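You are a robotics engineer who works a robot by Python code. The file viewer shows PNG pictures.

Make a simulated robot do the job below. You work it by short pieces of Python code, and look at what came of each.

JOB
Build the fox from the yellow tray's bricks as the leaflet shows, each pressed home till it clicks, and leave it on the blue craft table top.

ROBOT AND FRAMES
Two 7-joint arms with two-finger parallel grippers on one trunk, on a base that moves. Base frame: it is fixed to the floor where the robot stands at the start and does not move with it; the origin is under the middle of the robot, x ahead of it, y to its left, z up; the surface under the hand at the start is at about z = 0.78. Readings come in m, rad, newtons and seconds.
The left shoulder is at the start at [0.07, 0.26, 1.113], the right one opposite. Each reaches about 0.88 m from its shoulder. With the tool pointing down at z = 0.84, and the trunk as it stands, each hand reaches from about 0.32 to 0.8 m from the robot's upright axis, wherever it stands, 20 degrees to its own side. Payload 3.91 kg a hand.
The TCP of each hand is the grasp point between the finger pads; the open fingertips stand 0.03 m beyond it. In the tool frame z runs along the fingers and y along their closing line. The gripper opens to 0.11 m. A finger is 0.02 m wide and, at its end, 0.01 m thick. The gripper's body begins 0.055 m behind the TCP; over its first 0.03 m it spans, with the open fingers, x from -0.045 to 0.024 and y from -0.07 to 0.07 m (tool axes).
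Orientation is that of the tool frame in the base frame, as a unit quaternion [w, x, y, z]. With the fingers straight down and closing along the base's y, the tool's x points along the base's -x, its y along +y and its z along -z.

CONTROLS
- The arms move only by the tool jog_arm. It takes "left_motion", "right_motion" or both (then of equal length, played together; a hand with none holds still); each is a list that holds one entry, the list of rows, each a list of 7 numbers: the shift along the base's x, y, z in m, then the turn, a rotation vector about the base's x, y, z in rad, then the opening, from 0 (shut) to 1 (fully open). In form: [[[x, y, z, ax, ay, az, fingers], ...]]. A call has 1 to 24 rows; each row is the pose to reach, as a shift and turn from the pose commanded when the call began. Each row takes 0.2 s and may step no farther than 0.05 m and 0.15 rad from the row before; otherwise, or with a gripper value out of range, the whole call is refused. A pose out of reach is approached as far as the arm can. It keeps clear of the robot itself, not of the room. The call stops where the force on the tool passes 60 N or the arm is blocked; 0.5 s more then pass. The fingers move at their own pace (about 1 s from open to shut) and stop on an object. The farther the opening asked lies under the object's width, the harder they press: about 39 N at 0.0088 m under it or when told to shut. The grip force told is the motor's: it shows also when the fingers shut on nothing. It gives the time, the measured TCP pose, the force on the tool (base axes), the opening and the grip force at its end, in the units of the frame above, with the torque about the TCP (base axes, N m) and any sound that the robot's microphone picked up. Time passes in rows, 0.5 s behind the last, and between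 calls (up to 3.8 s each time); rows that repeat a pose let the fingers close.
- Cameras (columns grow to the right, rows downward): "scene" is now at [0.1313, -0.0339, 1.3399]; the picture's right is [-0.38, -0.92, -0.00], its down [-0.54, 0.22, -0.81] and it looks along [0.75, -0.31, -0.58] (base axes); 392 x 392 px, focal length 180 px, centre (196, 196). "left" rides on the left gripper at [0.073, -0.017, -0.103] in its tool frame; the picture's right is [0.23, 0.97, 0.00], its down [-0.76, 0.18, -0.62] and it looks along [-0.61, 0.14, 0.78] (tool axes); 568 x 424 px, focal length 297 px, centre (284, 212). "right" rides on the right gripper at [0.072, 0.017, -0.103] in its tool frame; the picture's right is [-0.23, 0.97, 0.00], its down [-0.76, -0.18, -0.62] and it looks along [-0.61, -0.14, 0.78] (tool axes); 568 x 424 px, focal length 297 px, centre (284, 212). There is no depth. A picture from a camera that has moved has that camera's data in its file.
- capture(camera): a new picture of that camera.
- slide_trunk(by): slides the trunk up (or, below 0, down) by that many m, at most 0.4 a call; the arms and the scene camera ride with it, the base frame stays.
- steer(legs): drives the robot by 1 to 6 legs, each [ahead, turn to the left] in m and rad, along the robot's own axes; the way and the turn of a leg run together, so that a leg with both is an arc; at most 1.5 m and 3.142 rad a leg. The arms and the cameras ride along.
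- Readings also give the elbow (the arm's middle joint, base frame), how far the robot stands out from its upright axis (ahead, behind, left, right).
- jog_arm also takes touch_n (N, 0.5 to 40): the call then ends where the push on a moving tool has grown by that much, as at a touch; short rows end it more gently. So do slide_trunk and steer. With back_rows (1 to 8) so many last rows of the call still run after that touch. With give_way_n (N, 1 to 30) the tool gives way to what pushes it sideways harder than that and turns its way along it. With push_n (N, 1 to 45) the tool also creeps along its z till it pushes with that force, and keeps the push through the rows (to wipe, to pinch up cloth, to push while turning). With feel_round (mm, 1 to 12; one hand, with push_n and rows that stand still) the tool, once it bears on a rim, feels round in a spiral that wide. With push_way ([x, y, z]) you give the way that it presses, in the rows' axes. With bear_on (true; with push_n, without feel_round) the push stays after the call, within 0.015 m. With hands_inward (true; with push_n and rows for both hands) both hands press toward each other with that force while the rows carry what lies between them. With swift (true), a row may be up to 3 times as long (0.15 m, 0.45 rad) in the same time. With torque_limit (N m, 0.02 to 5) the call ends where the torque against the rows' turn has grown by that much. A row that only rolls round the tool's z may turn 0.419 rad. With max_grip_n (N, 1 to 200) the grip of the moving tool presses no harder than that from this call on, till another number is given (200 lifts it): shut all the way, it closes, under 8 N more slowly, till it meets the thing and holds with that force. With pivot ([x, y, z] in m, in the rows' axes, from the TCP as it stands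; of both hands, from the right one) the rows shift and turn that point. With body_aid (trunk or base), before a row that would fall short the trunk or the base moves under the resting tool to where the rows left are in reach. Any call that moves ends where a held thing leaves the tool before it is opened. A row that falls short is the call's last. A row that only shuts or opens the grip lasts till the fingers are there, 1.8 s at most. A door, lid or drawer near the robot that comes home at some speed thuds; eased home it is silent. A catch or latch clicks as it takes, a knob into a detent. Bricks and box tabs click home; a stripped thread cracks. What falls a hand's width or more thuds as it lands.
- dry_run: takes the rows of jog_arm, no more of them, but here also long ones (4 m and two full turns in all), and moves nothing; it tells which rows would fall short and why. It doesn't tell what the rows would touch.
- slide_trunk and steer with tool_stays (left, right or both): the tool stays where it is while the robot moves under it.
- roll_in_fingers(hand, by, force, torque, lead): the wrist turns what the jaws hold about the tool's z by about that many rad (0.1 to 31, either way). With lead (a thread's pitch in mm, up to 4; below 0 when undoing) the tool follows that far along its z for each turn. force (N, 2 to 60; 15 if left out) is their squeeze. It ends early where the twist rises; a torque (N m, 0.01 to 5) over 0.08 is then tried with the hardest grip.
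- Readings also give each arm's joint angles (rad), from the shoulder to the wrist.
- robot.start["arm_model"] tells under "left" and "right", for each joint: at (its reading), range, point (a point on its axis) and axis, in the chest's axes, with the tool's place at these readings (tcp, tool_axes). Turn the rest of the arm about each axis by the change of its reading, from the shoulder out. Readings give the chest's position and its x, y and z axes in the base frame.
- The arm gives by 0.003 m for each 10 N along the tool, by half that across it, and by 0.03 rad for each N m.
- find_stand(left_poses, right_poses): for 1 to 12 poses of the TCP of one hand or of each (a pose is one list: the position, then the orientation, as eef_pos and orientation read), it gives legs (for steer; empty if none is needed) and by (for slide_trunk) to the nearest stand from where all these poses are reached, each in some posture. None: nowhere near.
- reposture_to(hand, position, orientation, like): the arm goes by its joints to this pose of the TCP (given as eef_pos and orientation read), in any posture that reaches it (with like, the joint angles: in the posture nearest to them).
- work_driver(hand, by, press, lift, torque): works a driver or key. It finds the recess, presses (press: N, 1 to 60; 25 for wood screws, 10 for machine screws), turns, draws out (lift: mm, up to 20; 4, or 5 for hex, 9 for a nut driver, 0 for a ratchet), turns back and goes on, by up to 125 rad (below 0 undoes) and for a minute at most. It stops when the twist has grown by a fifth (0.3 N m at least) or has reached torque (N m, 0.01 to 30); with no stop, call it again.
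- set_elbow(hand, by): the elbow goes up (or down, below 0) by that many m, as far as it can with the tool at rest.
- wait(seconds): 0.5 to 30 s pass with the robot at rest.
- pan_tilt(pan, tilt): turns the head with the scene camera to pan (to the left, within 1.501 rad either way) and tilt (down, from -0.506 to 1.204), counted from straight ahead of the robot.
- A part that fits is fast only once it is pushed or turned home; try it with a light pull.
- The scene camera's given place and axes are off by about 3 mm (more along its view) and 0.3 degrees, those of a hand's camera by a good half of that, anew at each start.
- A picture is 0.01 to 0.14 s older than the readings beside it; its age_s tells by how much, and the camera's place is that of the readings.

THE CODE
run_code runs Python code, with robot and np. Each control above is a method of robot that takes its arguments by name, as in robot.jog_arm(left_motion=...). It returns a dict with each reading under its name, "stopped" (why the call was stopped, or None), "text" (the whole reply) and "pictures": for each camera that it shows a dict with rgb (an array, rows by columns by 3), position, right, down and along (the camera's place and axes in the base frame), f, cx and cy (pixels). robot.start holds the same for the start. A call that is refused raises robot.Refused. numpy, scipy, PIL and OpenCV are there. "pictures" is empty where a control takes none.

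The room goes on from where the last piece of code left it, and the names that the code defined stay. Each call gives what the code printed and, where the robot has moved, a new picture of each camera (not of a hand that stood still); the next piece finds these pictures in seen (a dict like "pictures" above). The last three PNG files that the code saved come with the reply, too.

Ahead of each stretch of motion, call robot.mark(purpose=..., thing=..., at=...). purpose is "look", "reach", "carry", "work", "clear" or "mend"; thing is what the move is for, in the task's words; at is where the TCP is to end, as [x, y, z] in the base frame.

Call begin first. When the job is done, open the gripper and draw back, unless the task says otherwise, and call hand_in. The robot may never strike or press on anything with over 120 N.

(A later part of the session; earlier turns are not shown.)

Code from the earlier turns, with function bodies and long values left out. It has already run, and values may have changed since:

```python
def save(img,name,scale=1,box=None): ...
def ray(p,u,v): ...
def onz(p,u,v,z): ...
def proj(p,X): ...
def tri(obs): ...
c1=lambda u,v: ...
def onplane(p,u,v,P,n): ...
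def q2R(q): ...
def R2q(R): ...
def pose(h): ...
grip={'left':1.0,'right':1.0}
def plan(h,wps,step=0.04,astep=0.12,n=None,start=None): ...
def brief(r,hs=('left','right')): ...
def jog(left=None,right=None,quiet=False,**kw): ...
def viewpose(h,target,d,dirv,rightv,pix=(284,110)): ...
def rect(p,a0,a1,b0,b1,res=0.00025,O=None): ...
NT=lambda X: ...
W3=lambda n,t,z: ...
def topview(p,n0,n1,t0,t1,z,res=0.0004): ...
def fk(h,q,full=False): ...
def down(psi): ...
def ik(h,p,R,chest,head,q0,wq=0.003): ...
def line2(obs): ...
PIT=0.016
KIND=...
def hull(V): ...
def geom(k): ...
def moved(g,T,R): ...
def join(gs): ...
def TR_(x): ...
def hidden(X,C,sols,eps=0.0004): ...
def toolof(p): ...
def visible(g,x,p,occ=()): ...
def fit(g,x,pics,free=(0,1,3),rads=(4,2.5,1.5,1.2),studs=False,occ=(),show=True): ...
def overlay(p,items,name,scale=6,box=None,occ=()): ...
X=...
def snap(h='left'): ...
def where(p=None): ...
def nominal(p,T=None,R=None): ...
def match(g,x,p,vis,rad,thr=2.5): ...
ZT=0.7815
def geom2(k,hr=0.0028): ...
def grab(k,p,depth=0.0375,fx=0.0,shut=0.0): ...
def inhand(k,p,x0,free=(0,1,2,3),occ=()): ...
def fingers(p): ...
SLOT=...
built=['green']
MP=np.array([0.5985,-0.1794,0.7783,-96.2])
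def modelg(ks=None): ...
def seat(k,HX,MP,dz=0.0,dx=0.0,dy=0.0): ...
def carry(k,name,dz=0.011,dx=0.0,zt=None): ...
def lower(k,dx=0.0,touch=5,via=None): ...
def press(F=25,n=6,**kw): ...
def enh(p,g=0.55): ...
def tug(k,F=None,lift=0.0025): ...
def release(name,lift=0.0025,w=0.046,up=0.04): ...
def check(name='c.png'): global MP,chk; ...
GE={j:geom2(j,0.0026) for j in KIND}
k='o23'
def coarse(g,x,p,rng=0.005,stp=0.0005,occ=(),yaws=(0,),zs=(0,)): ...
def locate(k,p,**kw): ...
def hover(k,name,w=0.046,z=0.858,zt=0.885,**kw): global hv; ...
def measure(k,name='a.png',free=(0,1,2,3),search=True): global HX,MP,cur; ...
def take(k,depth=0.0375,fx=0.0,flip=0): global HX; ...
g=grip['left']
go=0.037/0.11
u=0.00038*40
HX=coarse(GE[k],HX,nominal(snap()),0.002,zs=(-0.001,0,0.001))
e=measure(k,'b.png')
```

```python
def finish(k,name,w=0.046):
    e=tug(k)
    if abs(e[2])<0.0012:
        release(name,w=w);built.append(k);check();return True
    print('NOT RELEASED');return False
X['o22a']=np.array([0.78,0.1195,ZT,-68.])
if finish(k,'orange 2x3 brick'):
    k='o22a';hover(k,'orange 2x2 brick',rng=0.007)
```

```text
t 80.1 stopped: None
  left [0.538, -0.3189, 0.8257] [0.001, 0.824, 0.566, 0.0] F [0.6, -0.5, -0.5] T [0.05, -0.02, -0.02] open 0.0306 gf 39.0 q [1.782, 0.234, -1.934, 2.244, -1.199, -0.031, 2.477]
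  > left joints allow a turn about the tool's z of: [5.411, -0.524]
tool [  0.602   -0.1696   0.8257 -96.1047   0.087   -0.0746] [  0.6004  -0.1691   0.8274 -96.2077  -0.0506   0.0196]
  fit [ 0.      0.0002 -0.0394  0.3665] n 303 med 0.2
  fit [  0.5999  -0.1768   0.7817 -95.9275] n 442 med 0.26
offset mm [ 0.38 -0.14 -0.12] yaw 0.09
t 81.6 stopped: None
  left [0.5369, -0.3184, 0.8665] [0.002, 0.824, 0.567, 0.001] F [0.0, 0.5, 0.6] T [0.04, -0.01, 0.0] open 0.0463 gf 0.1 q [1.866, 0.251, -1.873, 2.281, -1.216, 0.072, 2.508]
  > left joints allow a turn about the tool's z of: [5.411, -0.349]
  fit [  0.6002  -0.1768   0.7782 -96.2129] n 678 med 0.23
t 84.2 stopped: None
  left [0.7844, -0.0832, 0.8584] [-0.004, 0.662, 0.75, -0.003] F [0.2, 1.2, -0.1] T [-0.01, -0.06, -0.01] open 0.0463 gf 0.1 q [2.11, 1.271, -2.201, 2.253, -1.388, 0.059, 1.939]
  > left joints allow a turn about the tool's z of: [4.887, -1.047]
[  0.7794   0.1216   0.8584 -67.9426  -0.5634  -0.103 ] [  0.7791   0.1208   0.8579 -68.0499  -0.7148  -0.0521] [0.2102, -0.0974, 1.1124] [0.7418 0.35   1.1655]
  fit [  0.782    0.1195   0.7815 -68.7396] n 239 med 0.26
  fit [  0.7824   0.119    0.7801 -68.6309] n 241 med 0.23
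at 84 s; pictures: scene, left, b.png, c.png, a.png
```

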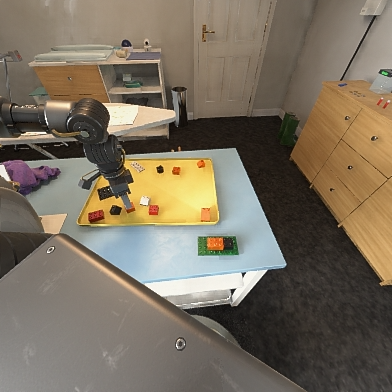

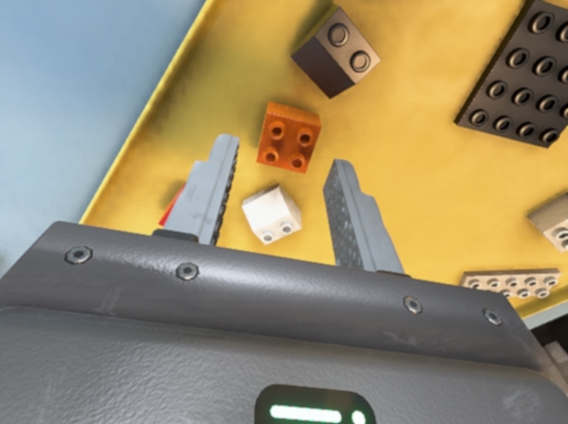

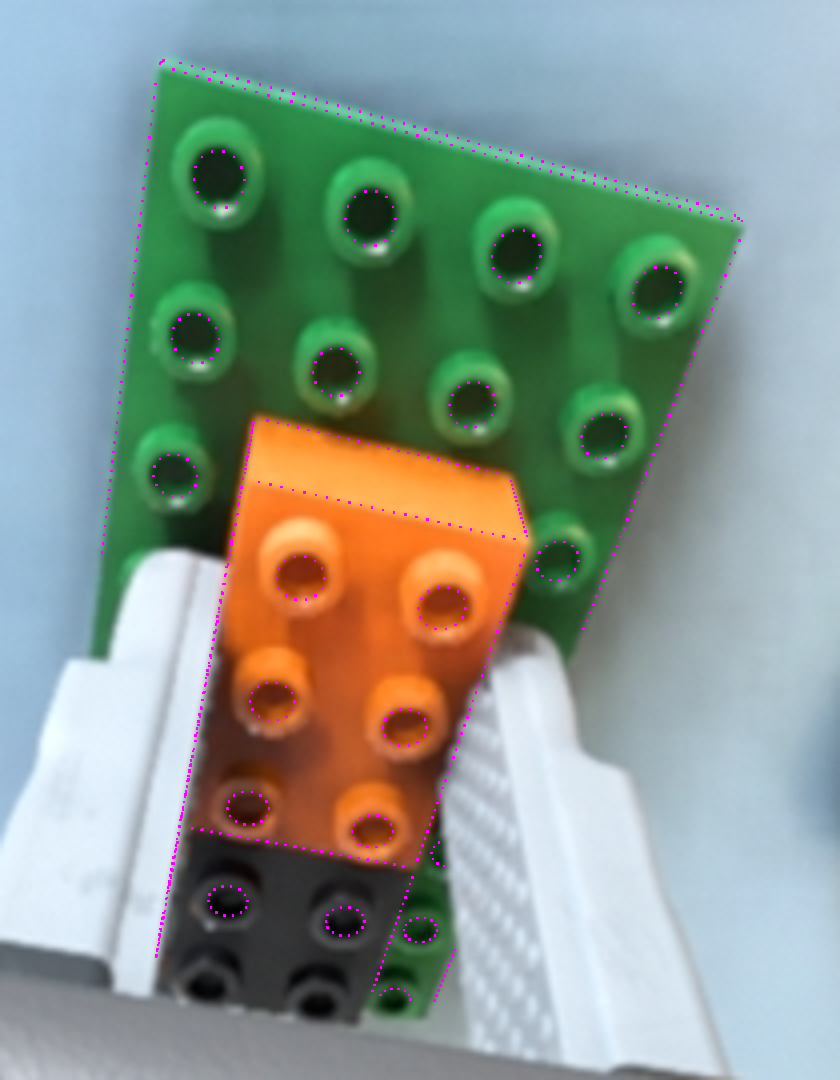

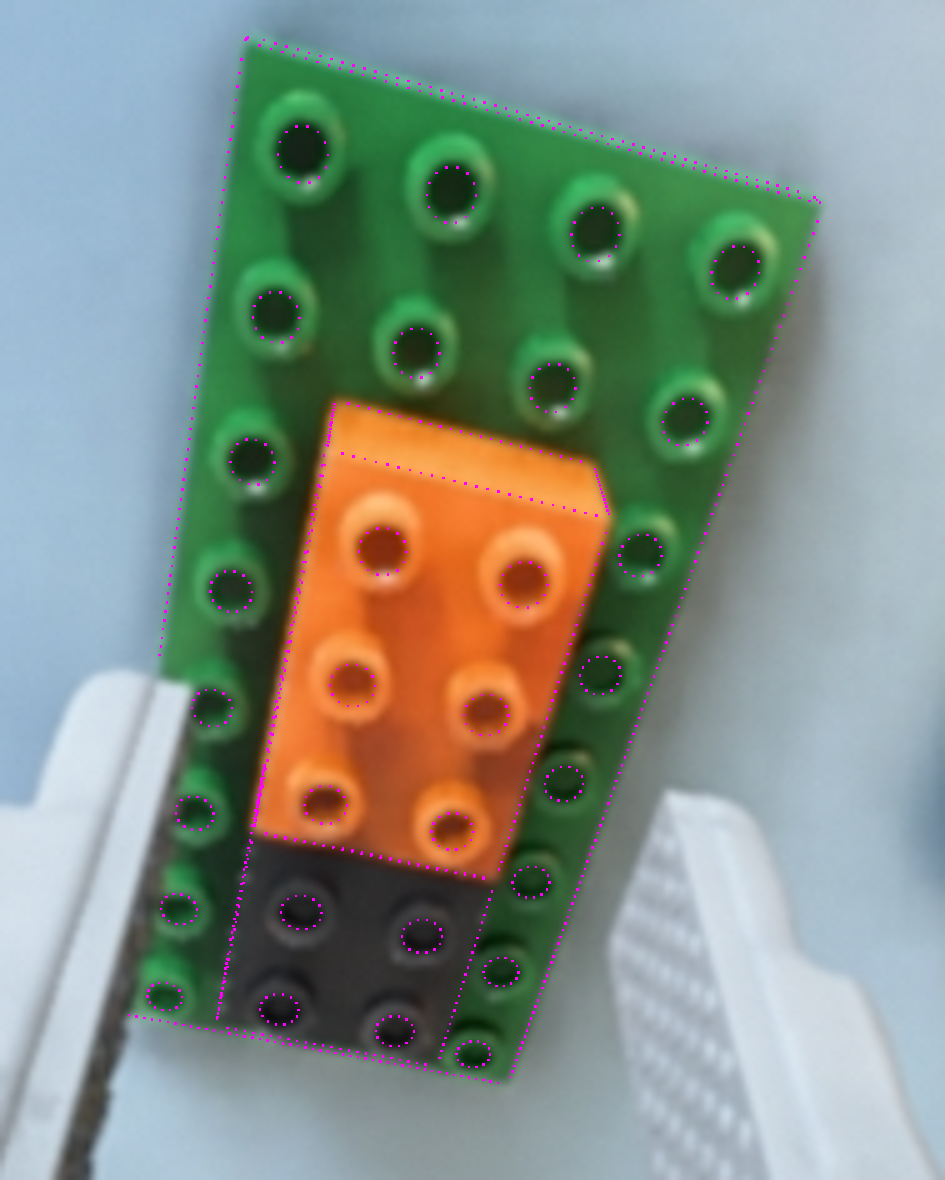

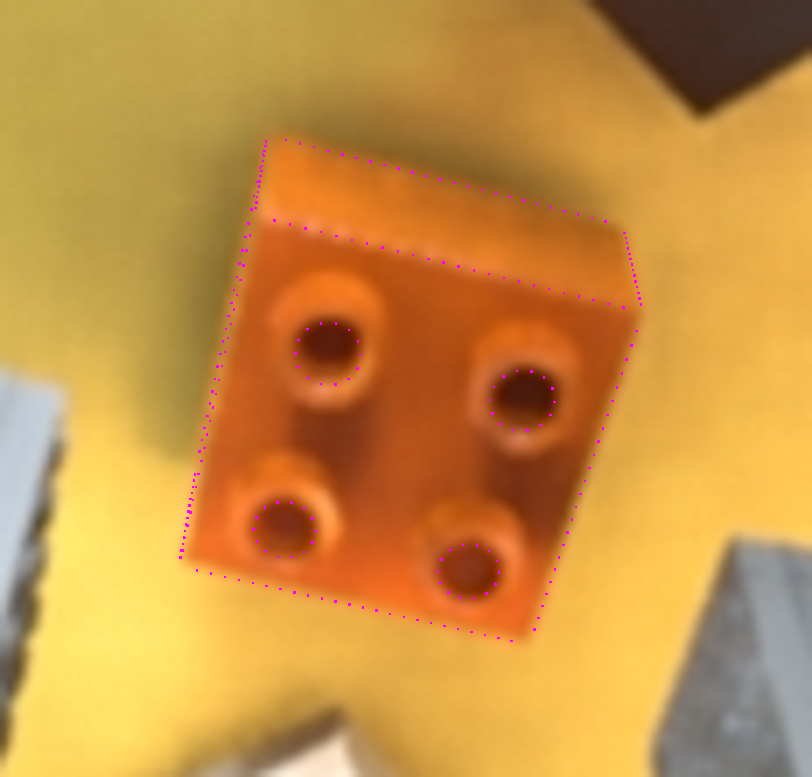

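```python
def locate(k,p,**kw):
    X[k][2]=ZT;x=coarse(GE[k],X[k],p,**kw);x=fit(GE[k],x,[p],free=(0,1,2,3),studs=True,rads=(2,1.5,1.2))
    x[2]=(x[2]+ZT)/2;X[k]=fit(GE[k],x,[p],rads=(1.5,1.2),studs=True)
    overlay(p,[(GE[k],X[k])],'a.png',7)
X['bpl']=np.array([0.872,0.223,ZT,-68.]);locate('bpl',hv,rng=0.007,yaws=(-3,-1.5,0,1.5,3));overlay(hv,[(GE['bpl'],X['bpl'])],'c.png',5)
locate('wsl',hv);locate(k,hv)
if take(k,0.039):
    r=carry(k,'orange 2x2 brick',dx=-0.005);measure(k)
```

```text
fit [  0.8784   0.2258   0.782  -68.1299] n 294 med 0.19
  fit [  0.8786   0.2258   0.7818 -68.1288] n 294 med 0.19
  fit [  0.8073   0.0644   0.7814 157.3651] n 210 med 0.18
  fit [  0.8073   0.0645   0.7815 157.3998] n 209 med 0.2
  fit [  0.7824   0.119    0.7801 -68.6782] n 239 med 0.2
  fit [  0.7822   0.1193   0.7808 -68.6459] n 241 med 0.28
t 86.0 stopped: None
  left [0.788, -0.0865, 0.8206] [0.001, 0.664, 0.747, -0.001] F [-0.4, -0.1, -0.2] T [-0.01, 0.0, 0.02] open 0.0304 gf 39.1 q [1.99, 1.257, -2.222, 2.218, -1.293, -0.049, 1.904]
  > left joints allow a turn about the tool's z of: [4.887, -1.047]
[  0.7837   0.1194   0.8206 -68.3415   0.0509  -0.154 ] [  0.783    0.1186   0.8196 -68.5806   0.0858  -0.0985]
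  fit [-0.0002  0.0003 -0.0388  0.4127] n 234 med 0.2
t 89.1 stopped: None
  left [0.552, -0.2761, 0.8333] [0.0, 0.827, 0.562, 0.003] F [-0.6, 0.7, -0.8] T [0.01, 0.0, -0.01] open 0.0303 gf 39.5 q [1.834, 0.305, -1.991, 2.389, -1.162, -0.066, 2.519]
  > left joints allow a turn about the tool's z of: [5.411, -0.349]
tool [  0.6045  -0.1246   0.8333 -96.6767   0.225    0.26  ] [  0.6043  -0.1253   0.8347 -96.6933   0.2405   0.2128]
  fit [-0.0006  0.0002 -0.038   0.3252] n 238 med 0.21
  fit [  0.6003  -0.178    0.7788 -96.1401] n 253 med 0.22
offset mm [-5.63 -1.32 11.46] yaw -0.23
at 89 s; pictures: scene, left, c.png, b.png, a.png
```

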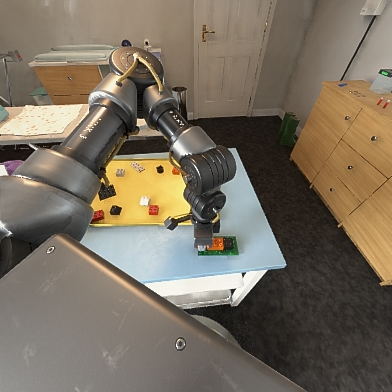

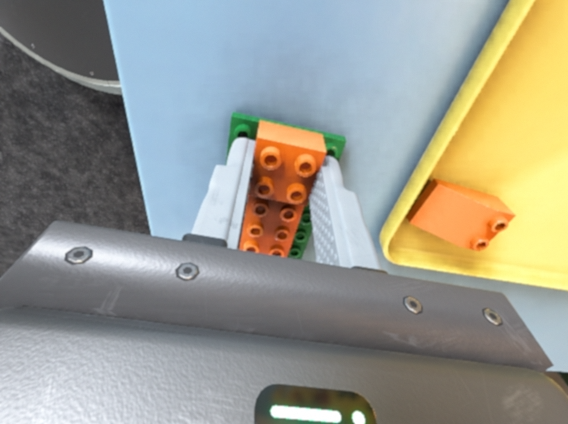

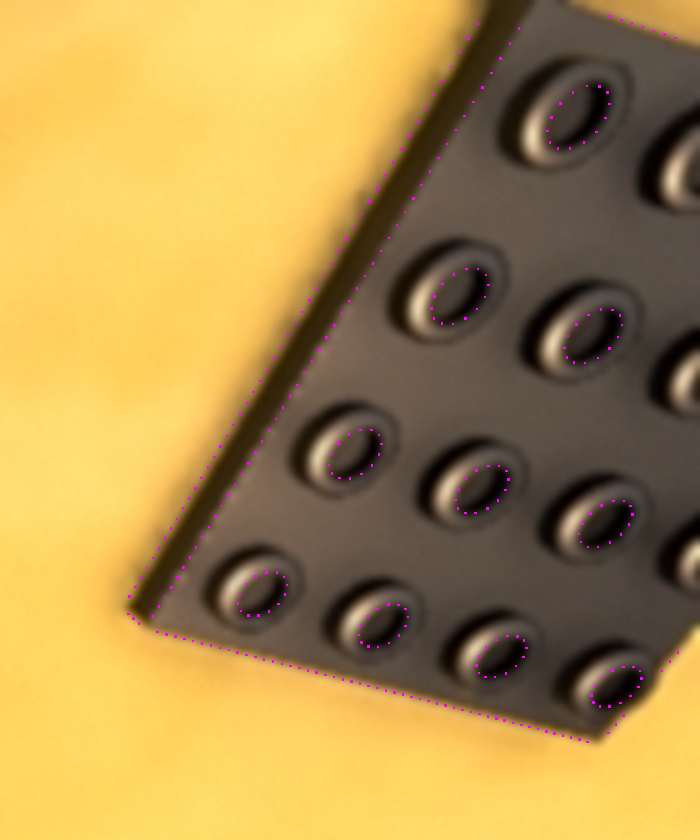

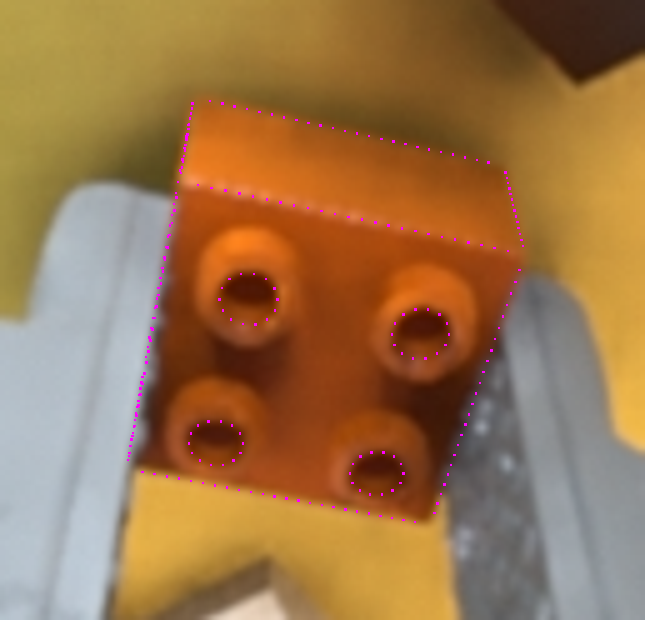

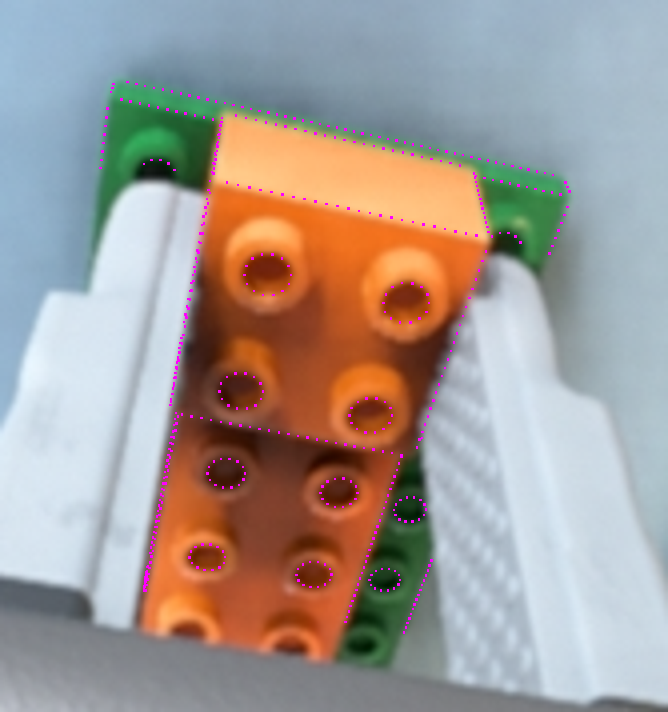

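```python
def put(k,name,dx=0.0002,F=40,tol=0.0007,via=None):
    HX[3]=180*round(HX[3]/180)+0.15
    robot.mark(purpose='work',thing=name,at=seat(k,HX,MP)[0].tolist())
    r=lower(k,dx=dx,via=via);e=measure(k)
    if np.abs(e[:2]-[0.0002,-0.0001]).max()<tol and e[2]<0.0062:
        r=press(F,7);e=measure(k,'b.png');return 'click' in r['text']
    print('not pressed');return False
ok=put(k,'orange 2x2 brick',dx=0.0003,F=35)
```

```text
t 91.5 stopped: stopped in row 9 (left hand): the force on the tool changed by as much as was asked; the commanded pose now lies on the row's line, as far along as the tool got
  left [0.5524, -0.282, 0.8257] [0.002, 0.826, 0.564, -0.001] F [-0.3, 0.5, 0.4] T [0.01, -0.03, 0.02] open 0.0303 gf 39.5 q [1.81, 0.298, -1.997, 2.365, -1.161, -0.087, 2.499]
  > left joints allow a turn about the tool's z of: [5.411, -0.524]
  > stopped in row 9 (left hand): the force on the tool changed by as much as was asked; the commanded pose now lies on the row's line, as far along as the tool got
tool [  0.6064  -0.1302   0.8257 -96.4235   0.0988  -0.2364] [  0.6041  -0.1307   0.8248 -96.791    0.191   -0.2598]
  fit [-0.0005  0.0002 -0.0381  0.2693] n 239 med 0.21
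  fit [  0.5992  -0.1781   0.7772 -96.6132] n 318 med 0.2
offset mm [-0.04 -0.19  3.06] yaw 0.09
t 93.0 stopped: None
  left [0.5514, -0.2822, 0.8221] [0.005, 0.826, 0.563, 0.0] F [3.2, 2.0, 33.8] T [0.18, -0.01, 0.0] open 0.0304 gf 38.8 q [1.798, 0.3, -1.998, 2.356, -1.164, -0.098, 2.491]
  > left_mean force: [2.52, 1.82, 25.57]
  > right_mean force: [0.01, -0.09, 0.21]
  > left joints allow a turn about the tool's z of: [5.411, -0.524]
  > heard: click
tool [  0.6055  -0.1307   0.8221 -96.5193   0.4339  -0.3745] [  0.6032  -0.1303   0.822  -96.7155   0.4064  -0.3109]
  fit [-0.0007  0.0002 -0.0377  0.4465] n 236 med 0.21
  fit [  0.5984  -0.1776   0.7778 -96.5788] n 319 med 0.22
offset mm [-0.15 -0.15  0.08] yaw 0.31
at 93 s; pictures: scene, left, a.png, b.png
```

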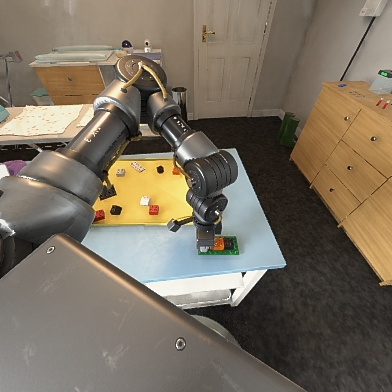

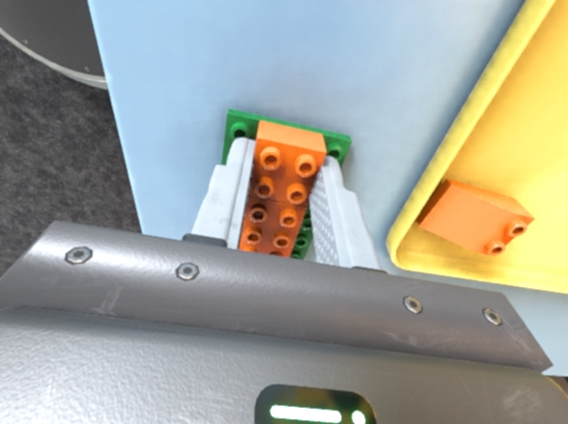

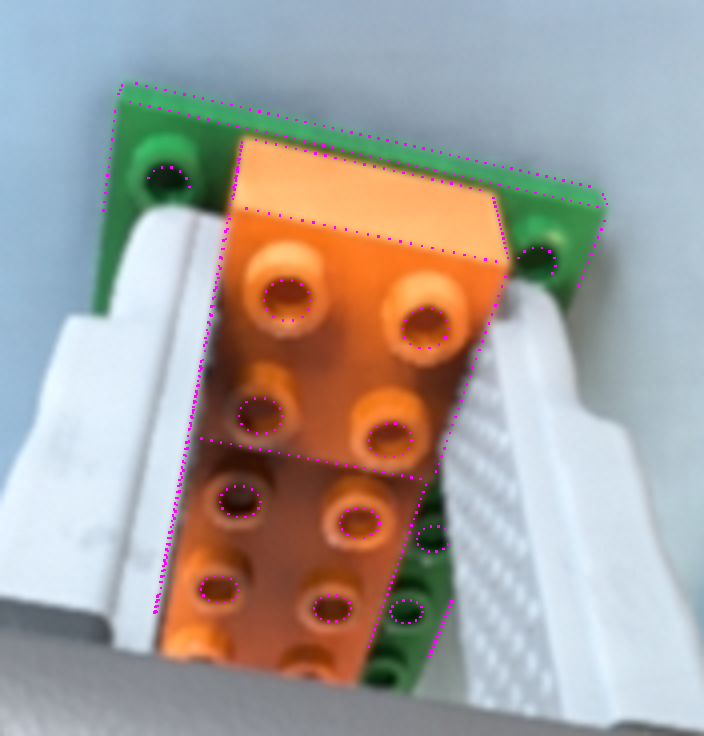

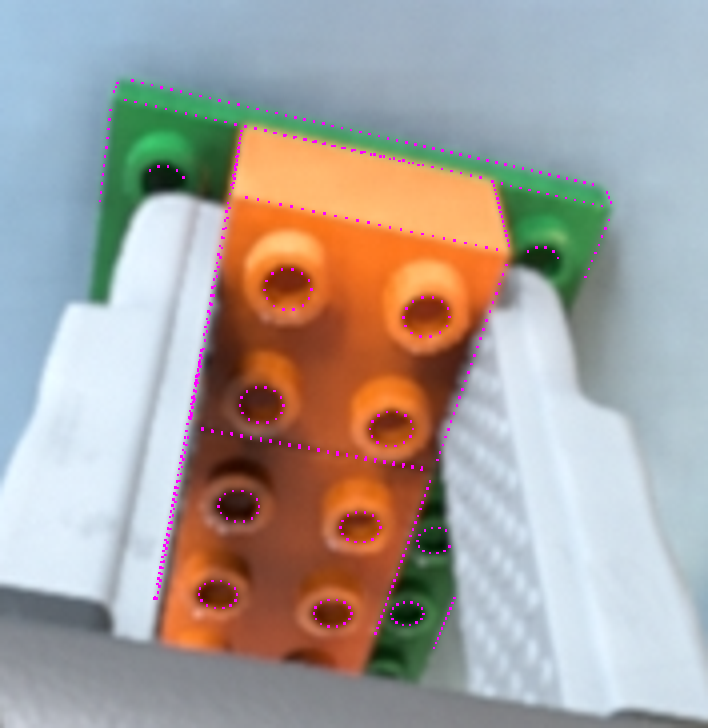

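```python
if ok and finish(k,'orange 2x2 brick',w=0.044):
    k='wsl';hover(k,'white slope brick',w=0.044)
```

```text
t 93.9 stopped: None
  left [0.5517, -0.2824, 0.8247] [0.003, 0.826, 0.563, -0.001] F [-0.4, 0.1, -0.4] T [-0.01, 0.02, -0.01] open 0.0304 gf 38.7 q [1.806, 0.3, -1.991, 2.363, -1.166, -0.087, 2.498]
  > left joints allow a turn about the tool's z of: [5.411, -0.524]
tool [  0.6058  -0.1308   0.8247 -96.5185   0.1854  -0.3115] [  0.6039  -0.1309   0.8254 -96.7278   0.1548  -0.253 ]
  fit [-0.0007  0.0002 -0.0377  0.4465] n 237 med 0.2
  fit [  0.599   -0.1782   0.781  -96.5171] n 326 med 0.24
offset mm [-0.18 -0.17  0.21] yaw 0.24
t 95.5 stopped: None
  left [0.5504, -0.2825, 0.8654] [0.003, 0.826, 0.563, -0.001] F [-0.4, 0.5, -0.4] T [-0.03, 0.04, 0.03] open 0.0443 gf 0.1 q [1.902, 0.321, -1.929, 2.403, -1.175, 0.026, 2.532]
  > left joints allow a turn about the tool's z of: [5.411, -0.349]
  fit [  0.5986  -0.1775   0.779  -96.8446] n 716 med 0.19
t 99.7 stopped: None
  left [0.7988, -0.1453, 0.8583] [0.0, 0.948, -0.317, 0.002] F [0.5, -0.6, 0.0] T [0.03, -0.02, 0.02] open 0.0443 gf 0.1 q [2.053, 1.084, -2.208, 2.131, -1.283, 0.075, -0.356]
  > left joints allow a turn about the tool's z of: [2.618, -3.316]
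[  0.8093   0.0653   0.8583 157.9468   0.2288  -0.0143] [  0.8051   0.0653   0.8564 157.6011   0.2645  -0.0244] [0.2099, -0.0977, 1.1122] [0.7721 0.2896 1.1873]
  fit [  0.8033   0.066    0.7817 157.7712] n 225 med 0.2
  fit [  0.8033   0.066    0.7816 157.7709] n 227 med 0.19
at 100 s; pictures: scene, left, b.png, c.png, a.png
```

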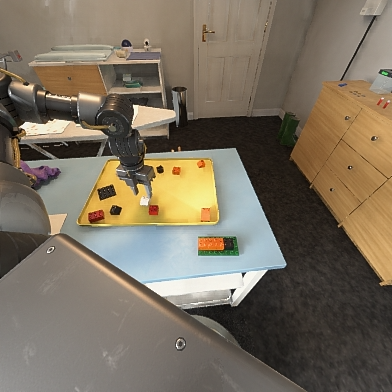

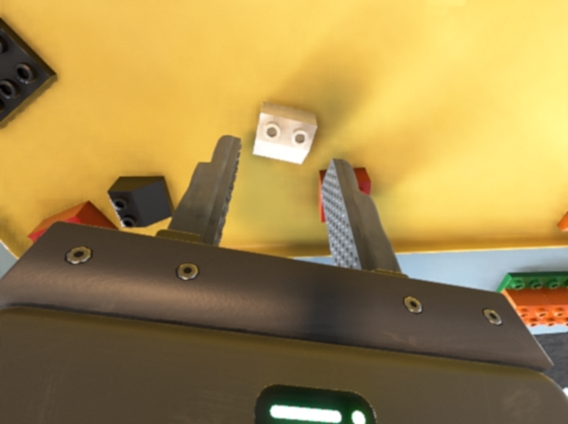

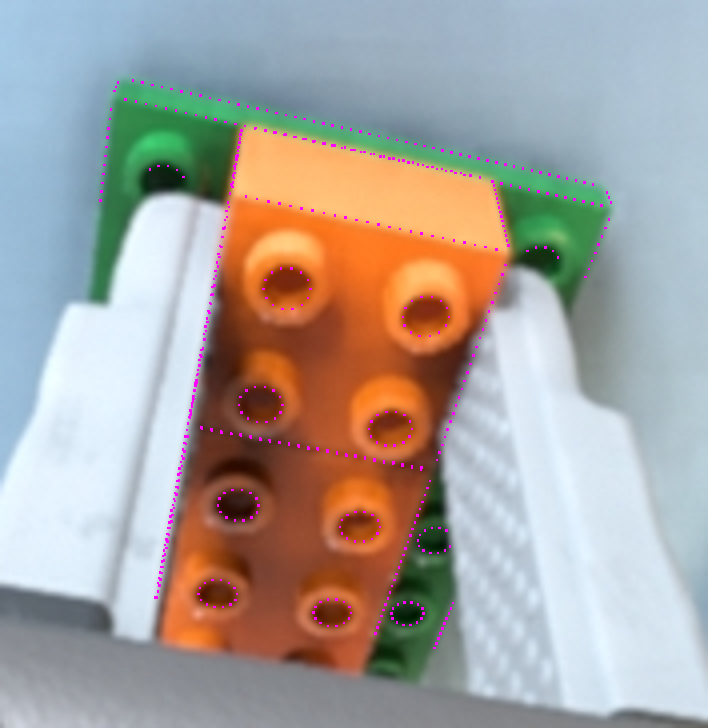

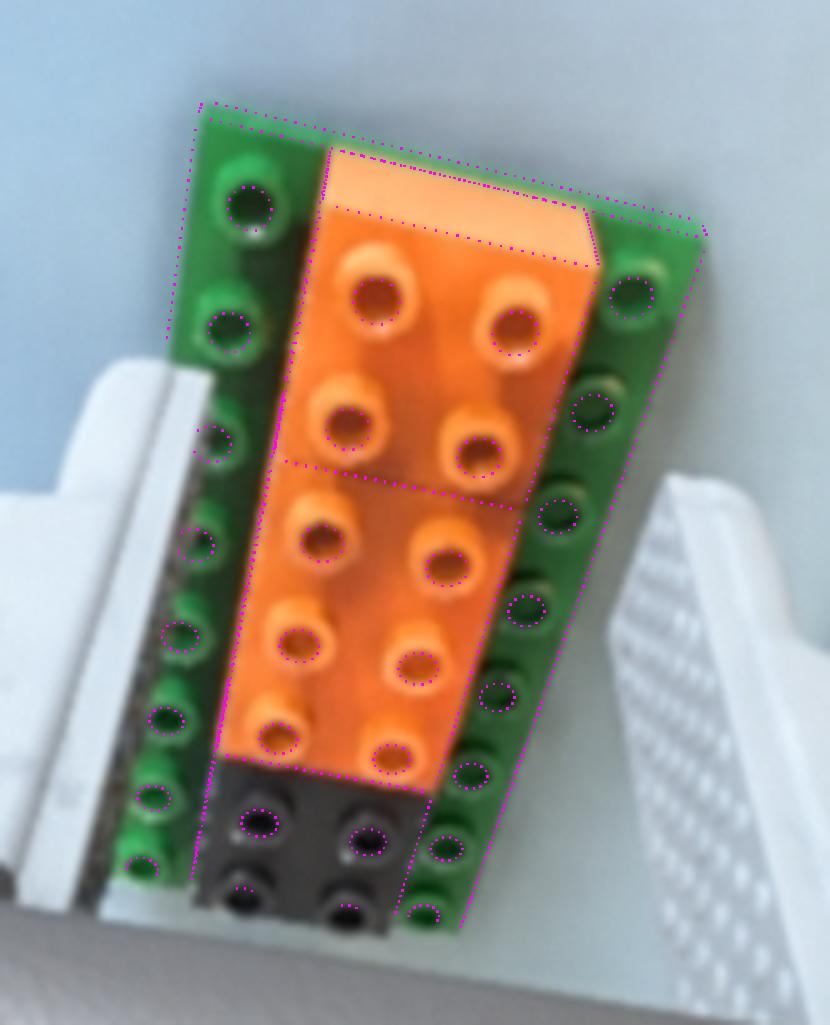

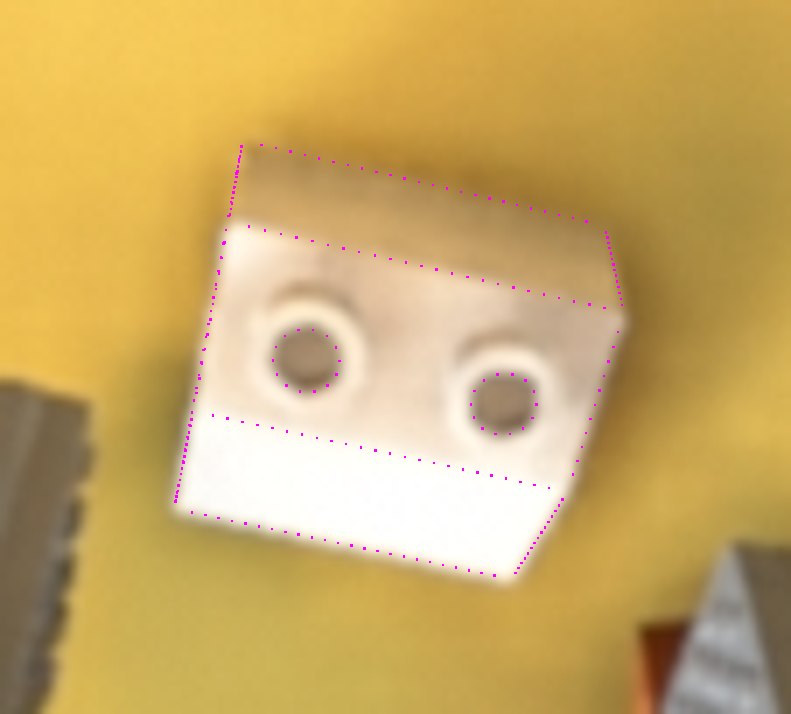

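```python
if take(k,0.0355,fx=-0.001):
    r=carry(k,'white slope brick',dx=0.0);measure(k)
```

```text
t 101.3 stopped: None
  left [0.7972, -0.1445, 0.8182] [-0.001, 0.948, -0.318, -0.002] F [-0.1, 0.1, 0.5] T [0.02, -0.01, 0.02] open 0.0307 gf 39.2 q [1.943, 1.077, -2.22, 2.094, -1.211, -0.002, -0.386]
  > left joints allow a turn about the tool's z of: [2.618, -3.316]
[  0.8075   0.0657   0.8182 157.8383  -0.2215   0.1288] [  0.8061   0.0661   0.8177 157.5949  -0.2404   0.0666]
  fit [ 0.0016  0.0005 -0.036   1.2018] n 226 med 0.32
t 106.3 stopped: None
  left [0.5517, -0.2786, 0.8513] [-0.001, 0.834, 0.551, -0.001] F [0.8, -0.3, -0.4] T [0.01, 0.0, 0.04] open 0.0307 gf 39.1 q [1.902, 0.302, -2.004, 2.395, -1.117, -0.014, 2.491]
  > left joints allow a turn about the tool's z of: [5.411, -0.524]
tool [  0.6048  -0.1271   0.8513 -98.1712  -0.1618  -0.0096] [  0.6043  -0.1286   0.8509 -98.3926  -0.0657  -0.0124]
  fit [ 0.0009  0.     -0.0347 -0.0225] n 205 med 0.18
  fit [  0.6001  -0.1784   0.7772 -96.727 ] n 576 med 0.18
offset mm [-0.95 -1.67 13.38] yaw -1.69
at 106 s; pictures: scene, left, b.png, a.png
```

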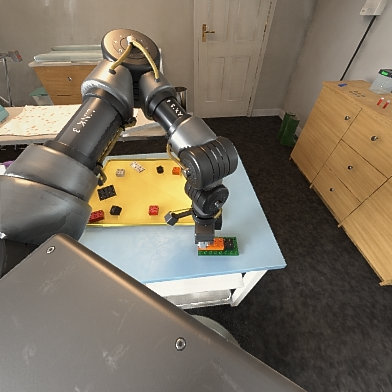

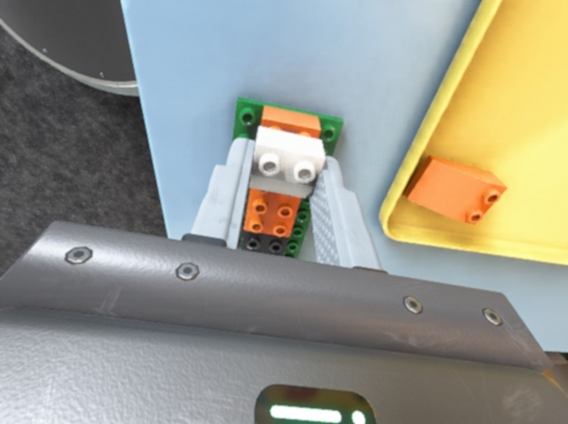

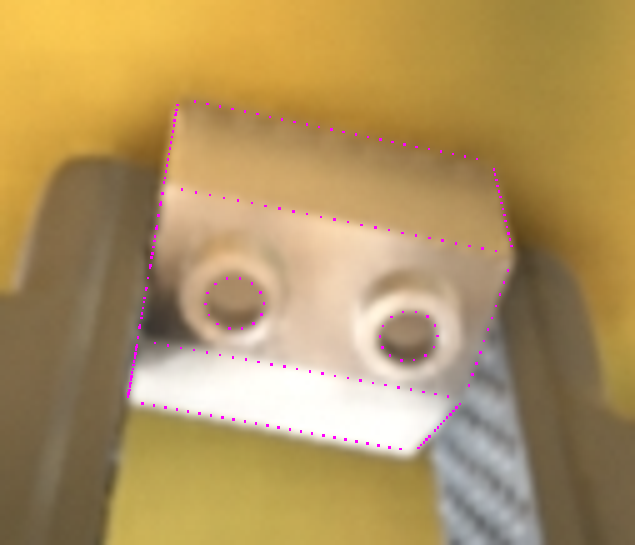

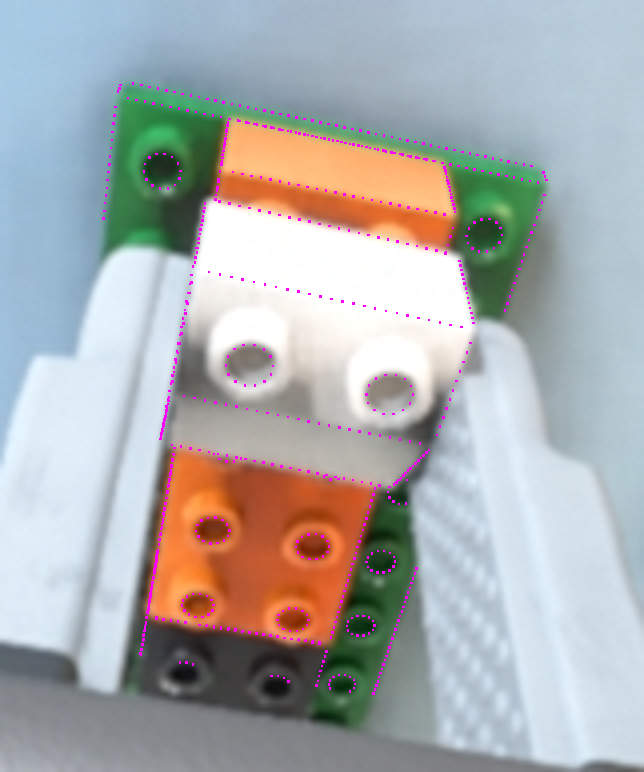

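```python
def put(k,name,dx=0.0001,F=35,tol=0.0007,via=None,free=(0,)):
    robot.mark(purpose='work',thing=name,at=seat(k,HX,MP)[0].tolist())
    r=lower(k,dx=dx,via=via);e=measure(k,free=free)
    if np.abs(e[:2]).max()<tol and e[2]<0.0062:
        r=press(F,7);e=measure(k,'b.png',free=(0,2));return 'click' in r['text']
    print('not pressed');return False
def take(k,depth=0.0375,fx=0.0,flip=0):
    global HX
    w=KIND[k][1]*PIT
    x0=X[k].copy();X[k]=x0+[0,0,0,flip]
    r=grab(k,hv,depth,fx,shut=(w-0.012)/0.11);X[k]=x0;p=snap();print(where(),where(p))
    HX=coarse(GE[k],[0.0005-fx,0.00025,-depth,0.15-flip],nominal(p),0.002,zs=(-0.001,0,0.001));HX[1]=0.00025
    HX=inhand(k,p,HX,(0,2));zz=ZT-(where()[2]+where(p)[2])/2;print('  by height',zz)
    HX[2]=0.65*HX[2]+0.35*zz;HX=inhand(k,p,HX,(0,));overlay(nominal(p),[(GE[k],HX)],'b.png',5)
    return abs(r['left_opening']-(w-0.0017))<0.001 and r['stopped'] is None
HX=np.array([0.0014,0.00025,-0.0357,0.15])
ok=put(k,'white slope brick')
```

```text
t 108.7 stopped: stopped in row 9 (left hand): the force on the tool changed by as much as was asked; the commanded pose now lies on the row's line, as far along as the tool got
  left [0.5527, -0.2806, 0.8418] [0.0, 0.826, 0.563, 0.0] F [1.2, -0.3, -0.4] T [0.01, -0.01, 0.02] open 0.0307 gf 38.9 q [1.878, 0.298, -2.014, 2.381, -1.119, -0.038, 2.506]
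  > left joints allow a turn about the tool's z of: [5.411, -0.349]
  > stopped in row 9 (left hand): the force on the tool changed by as much as was asked; the commanded pose now lies on the row's line, as far along as the tool got
tool [  0.6063  -0.1288   0.8418 -96.5179   0.       0.    ] [  0.6055  -0.1289   0.8425 -96.8378   0.0878  -0.0441]
  fit [ 0.0014  0.0002 -0.0357  0.15  ] n 203 med 0.39
  fit [  0.6001  -0.178    0.7784 -96.6613] n 620 med 0.19
offset mm [ 0.03 -0.03  2.81] yaw -0.03
t 110.2 stopped: None
  left [0.553, -0.2807, 0.839] [0.003, 0.827, 0.563, -0.001] F [2.3, 0.5, 34.3] T [0.06, 0.03, -0.01] open 0.0307 gf 38.8 q [1.866, 0.3, -2.018, 2.375, -1.122, -0.054, 2.499]
  > left_mean force: [1.83, 0.45, 24.67]
  > right_mean force: [0.04, 0.09, 0.11]
  > left joints allow a turn about the tool's z of: [5.411, -0.524]
  > heard: click
tool [  0.6066  -0.1288   0.839  -96.583    0.1851  -0.3113] [  0.6053  -0.1283   0.8393 -96.7697   0.2179  -0.2032]
  fit [ 0.0013  0.0002 -0.0354  0.15  ] n 203 med 0.32
  fit [  0.6     -0.1776   0.7781 -96.5925] n 532 med 0.2
offset mm [-0.23 -0.06  0.12] yaw -0.03
at 110 s; pictures: scene, left, a.png, b.png
```

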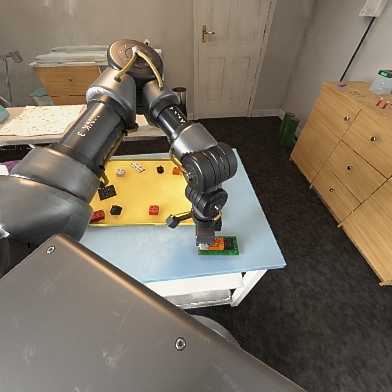

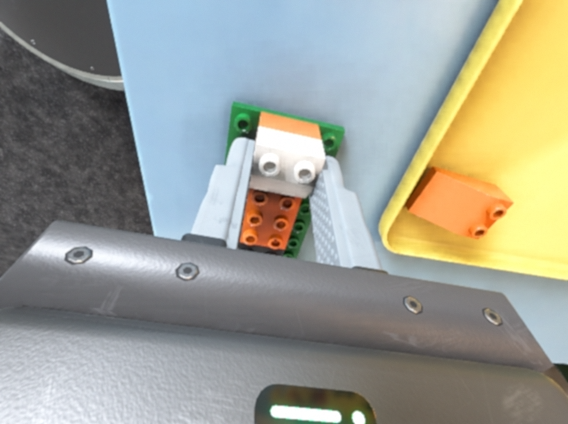

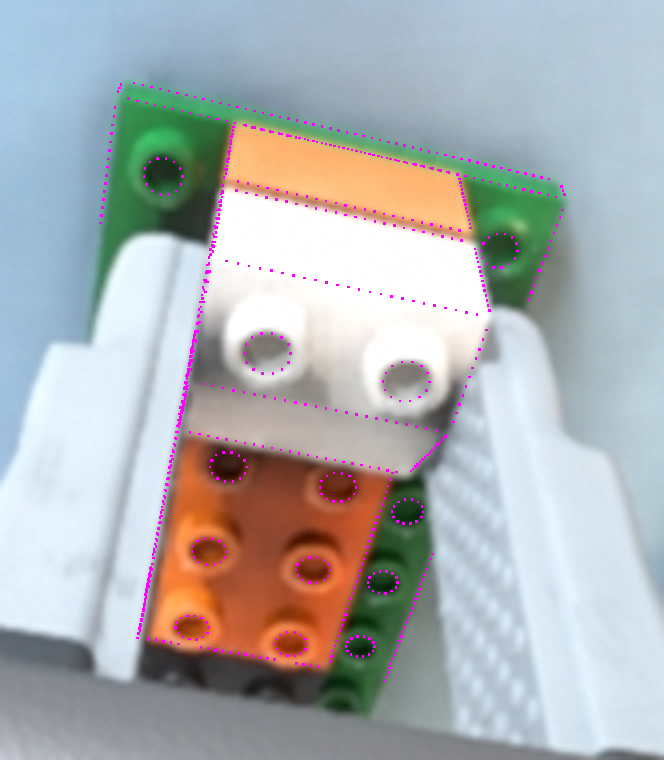

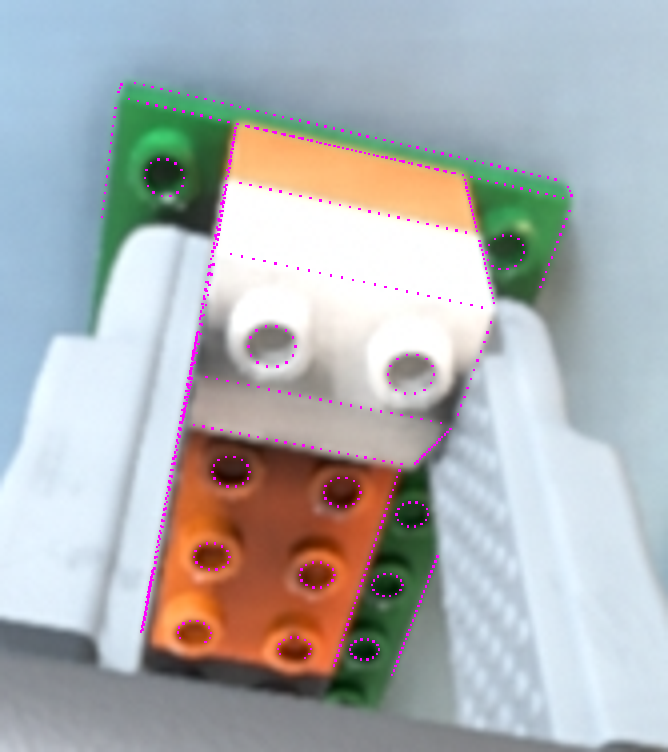

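```python
if ok and finish(k,'white slope brick'):
    k='w22';hover(k,'white 2x2 brick')
```

```text
t 111.1 stopped: None
  left [0.5528, -0.2804, 0.8417] [0.001, 0.827, 0.562, 0.0] F [0.2, 0.3, -1.0] T [0.02, -0.03, 0.03] open 0.0307 gf 39.0 q [1.874, 0.3, -2.009, 2.381, -1.126, -0.038, 2.505]
  > left joints allow a turn about the tool's z of: [5.411, -0.349]
tool [  0.6064  -0.1286   0.8417 -96.6772   0.0867  -0.075 ] [  0.6045  -0.1309   0.8428 -96.7976   0.0543   0.0303]
  fit [ 0.0013  0.0002 -0.0353  0.15  ] n 227 med 0.38
  fit [  0.599   -0.1801   0.7815 -96.6498] n 587 med 0.19
offset mm [-0.13 -0.01  0.38] yaw 0.0
t 112.8 stopped: None
  left [0.5527, -0.2797, 0.8808] [0.001, 0.827, 0.562, 0.0] F [0.5, -0.1, 0.6] T [-0.01, 0.01, -0.01] open 0.0459 gf 0.0 q [1.967, 0.325, -1.948, 2.412, -1.133, 0.077, 2.531]
  > left joints allow a turn about the tool's z of: [5.411, -0.349]
  fit [  0.6002  -0.1783   0.7775 -97.4786] n 890 med 0.2
t 116.1 stopped: None
  left [1.0035, -0.0746, 0.8579] [-0.002, 0.812, 0.584, 0.003] F [-0.7, 0.4, 0.8] T [0.03, 0.04, -0.01] open 0.0459 gf 0.0 q [2.009, 1.065, -2.353, 1.25, -1.265, 0.316, 0.7]
  > left joints allow a turn about the tool's z of: [3.665, -2.269]
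[  0.9889   0.1864   0.8579 -93.6261   0.0407   0.4111] [  0.9862   0.1859   0.8591 -93.9376  -0.1104   0.4258] [0.2097, -0.0983, 1.1135] [0.7785 0.2809 1.179 ]
  fit [  0.9843   0.1852   0.7826 -93.8996] n 204 med 0.21
  fit [  0.9843   0.185    0.7821 -93.916 ] n 203 med 0.21
at 116 s; pictures: scene, left, b.png, c.png, a.png
```

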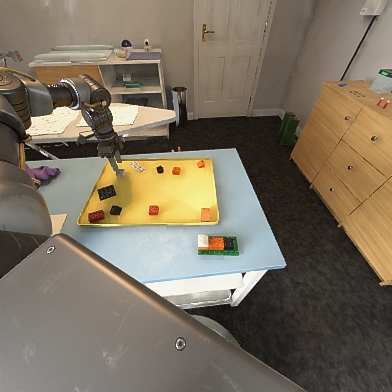

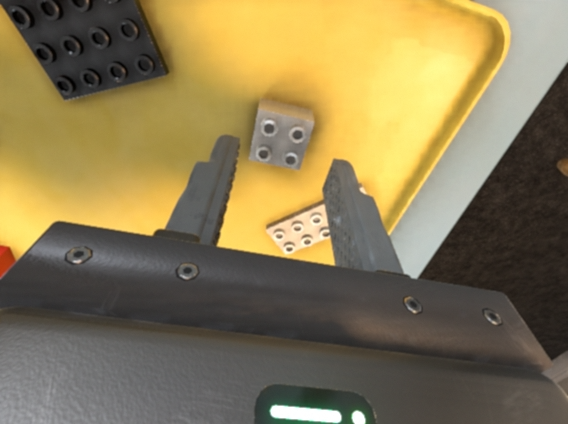

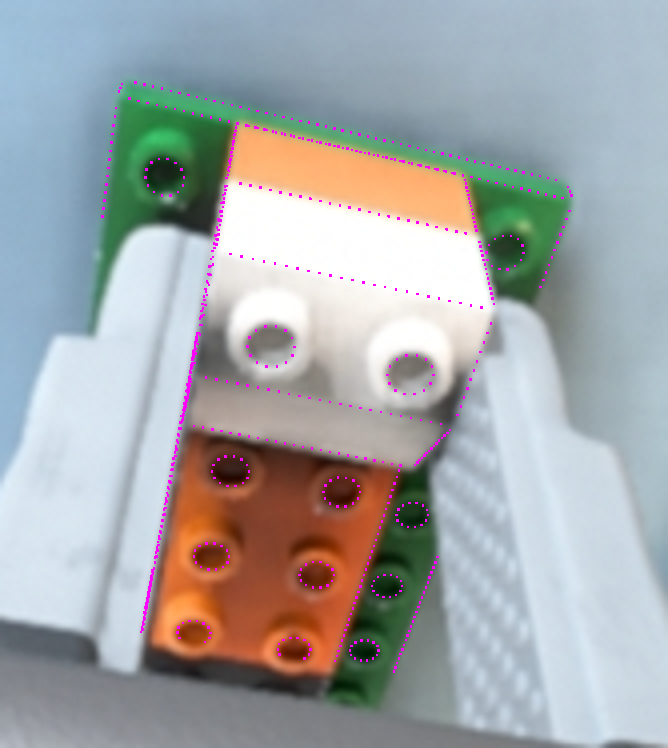

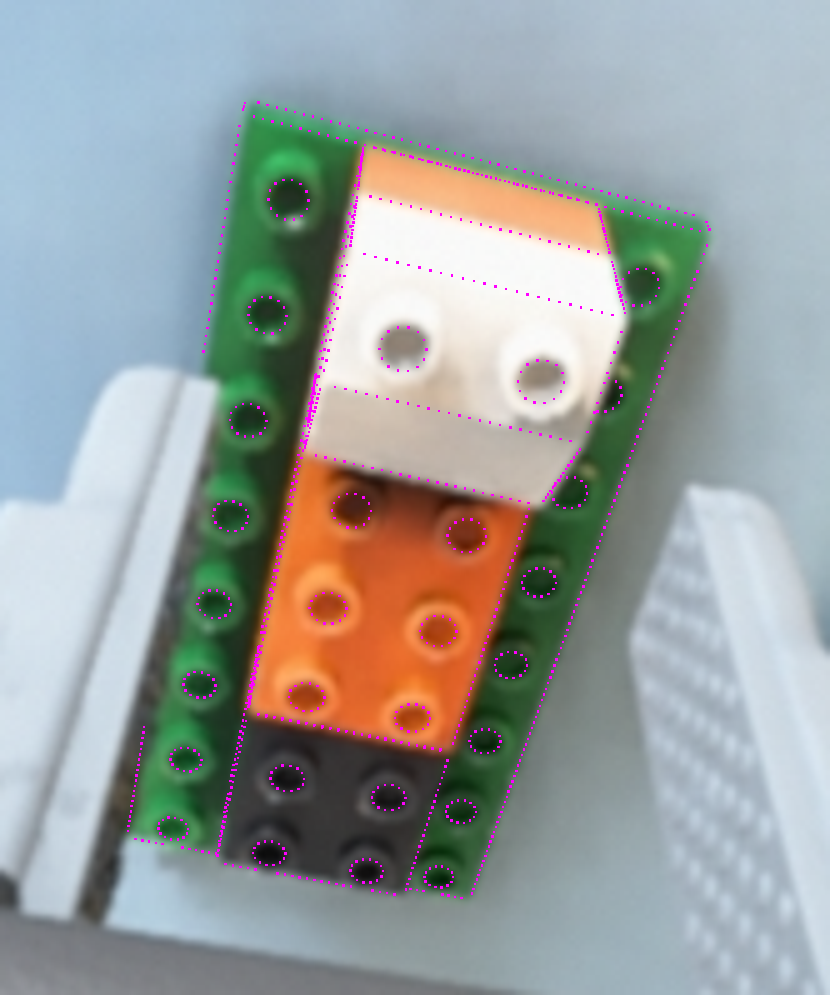

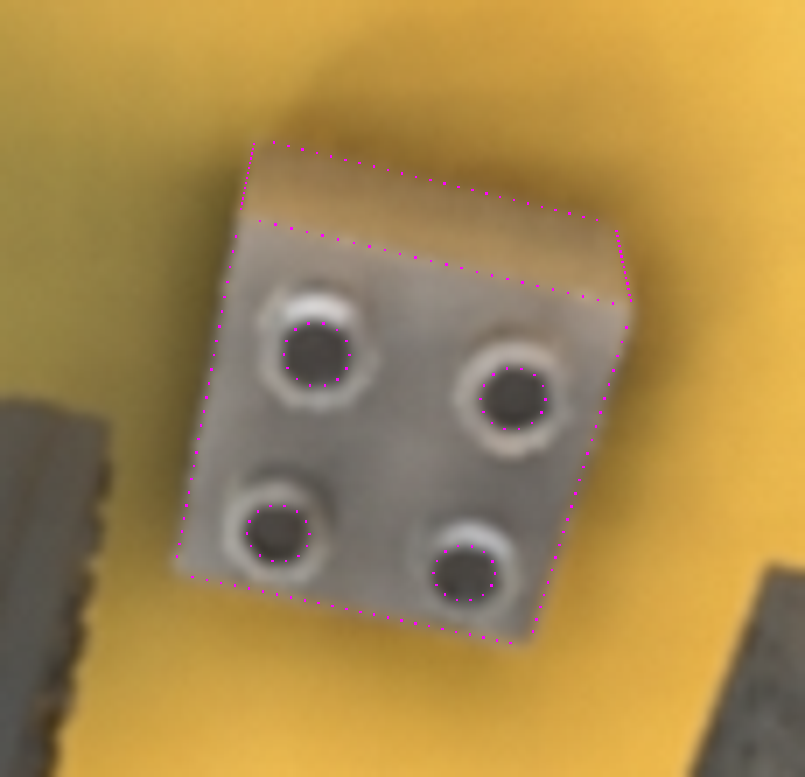

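```python
if take(k,0.036):
    r=carry(k,'white 2x2 brick');e=measure(k,free=(0,));inhand(k,cur,HX)
```

```text
t 118.0 stopped: None
  left [1.0009, -0.0766, 0.8174] [0.0, 0.811, 0.584, -0.002] F [0.2, 0.1, -0.3] T [0.04, 0.01, 0.02] open 0.0306 gf 39.1 q [1.88, 1.082, -2.276, 1.243, -1.204, 0.274, 0.709]
  > left joints allow a turn about the tool's z of: [3.665, -2.443]
[  0.9869   0.1838   0.8174 -93.559   -0.1453  -0.1774] [  0.9849   0.185    0.8172 -93.8783  -0.085   -0.0183]
  fit [-0.0009  0.0002 -0.036   0.15  ] n 230 med 0.3
  by height -0.035800000000000054
  fit [-0.0009  0.0002 -0.0359  0.15  ] n 232 med 0.3
t 122.7 stopped: None
  left [0.5205, -0.3566, 0.8507] [0.001, 0.832, 0.555, 0.001] F [0.5, 0.5, -1.0] T [-0.02, 0.03, -0.01] open 0.0306 gf 39.1 q [1.841, 0.145, -1.913, 2.129, -1.18, 0.07, 2.433]
  > left joints allow a turn about the tool's z of: [5.411, -0.524]
tool [  0.5948  -0.2105   0.8507 -97.6625   0.1617   0.0103] [  0.5928  -0.2117   0.8499 -97.9731   0.1513   0.0764]
  fit [-0.001   0.0002 -0.0359  0.15  ] n 222 med 0.29
  fit [  0.5996  -0.1785   0.7777 -97.6446] n 539 med 0.27
offset mm [ 0.73 -1.98 10.65] yaw -0.18
  fit [-0.0011  0.0001 -0.0356 -0.0639] n 224 med 0.2
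at 123 s; pictures: scene, left, b.png, a.png
```

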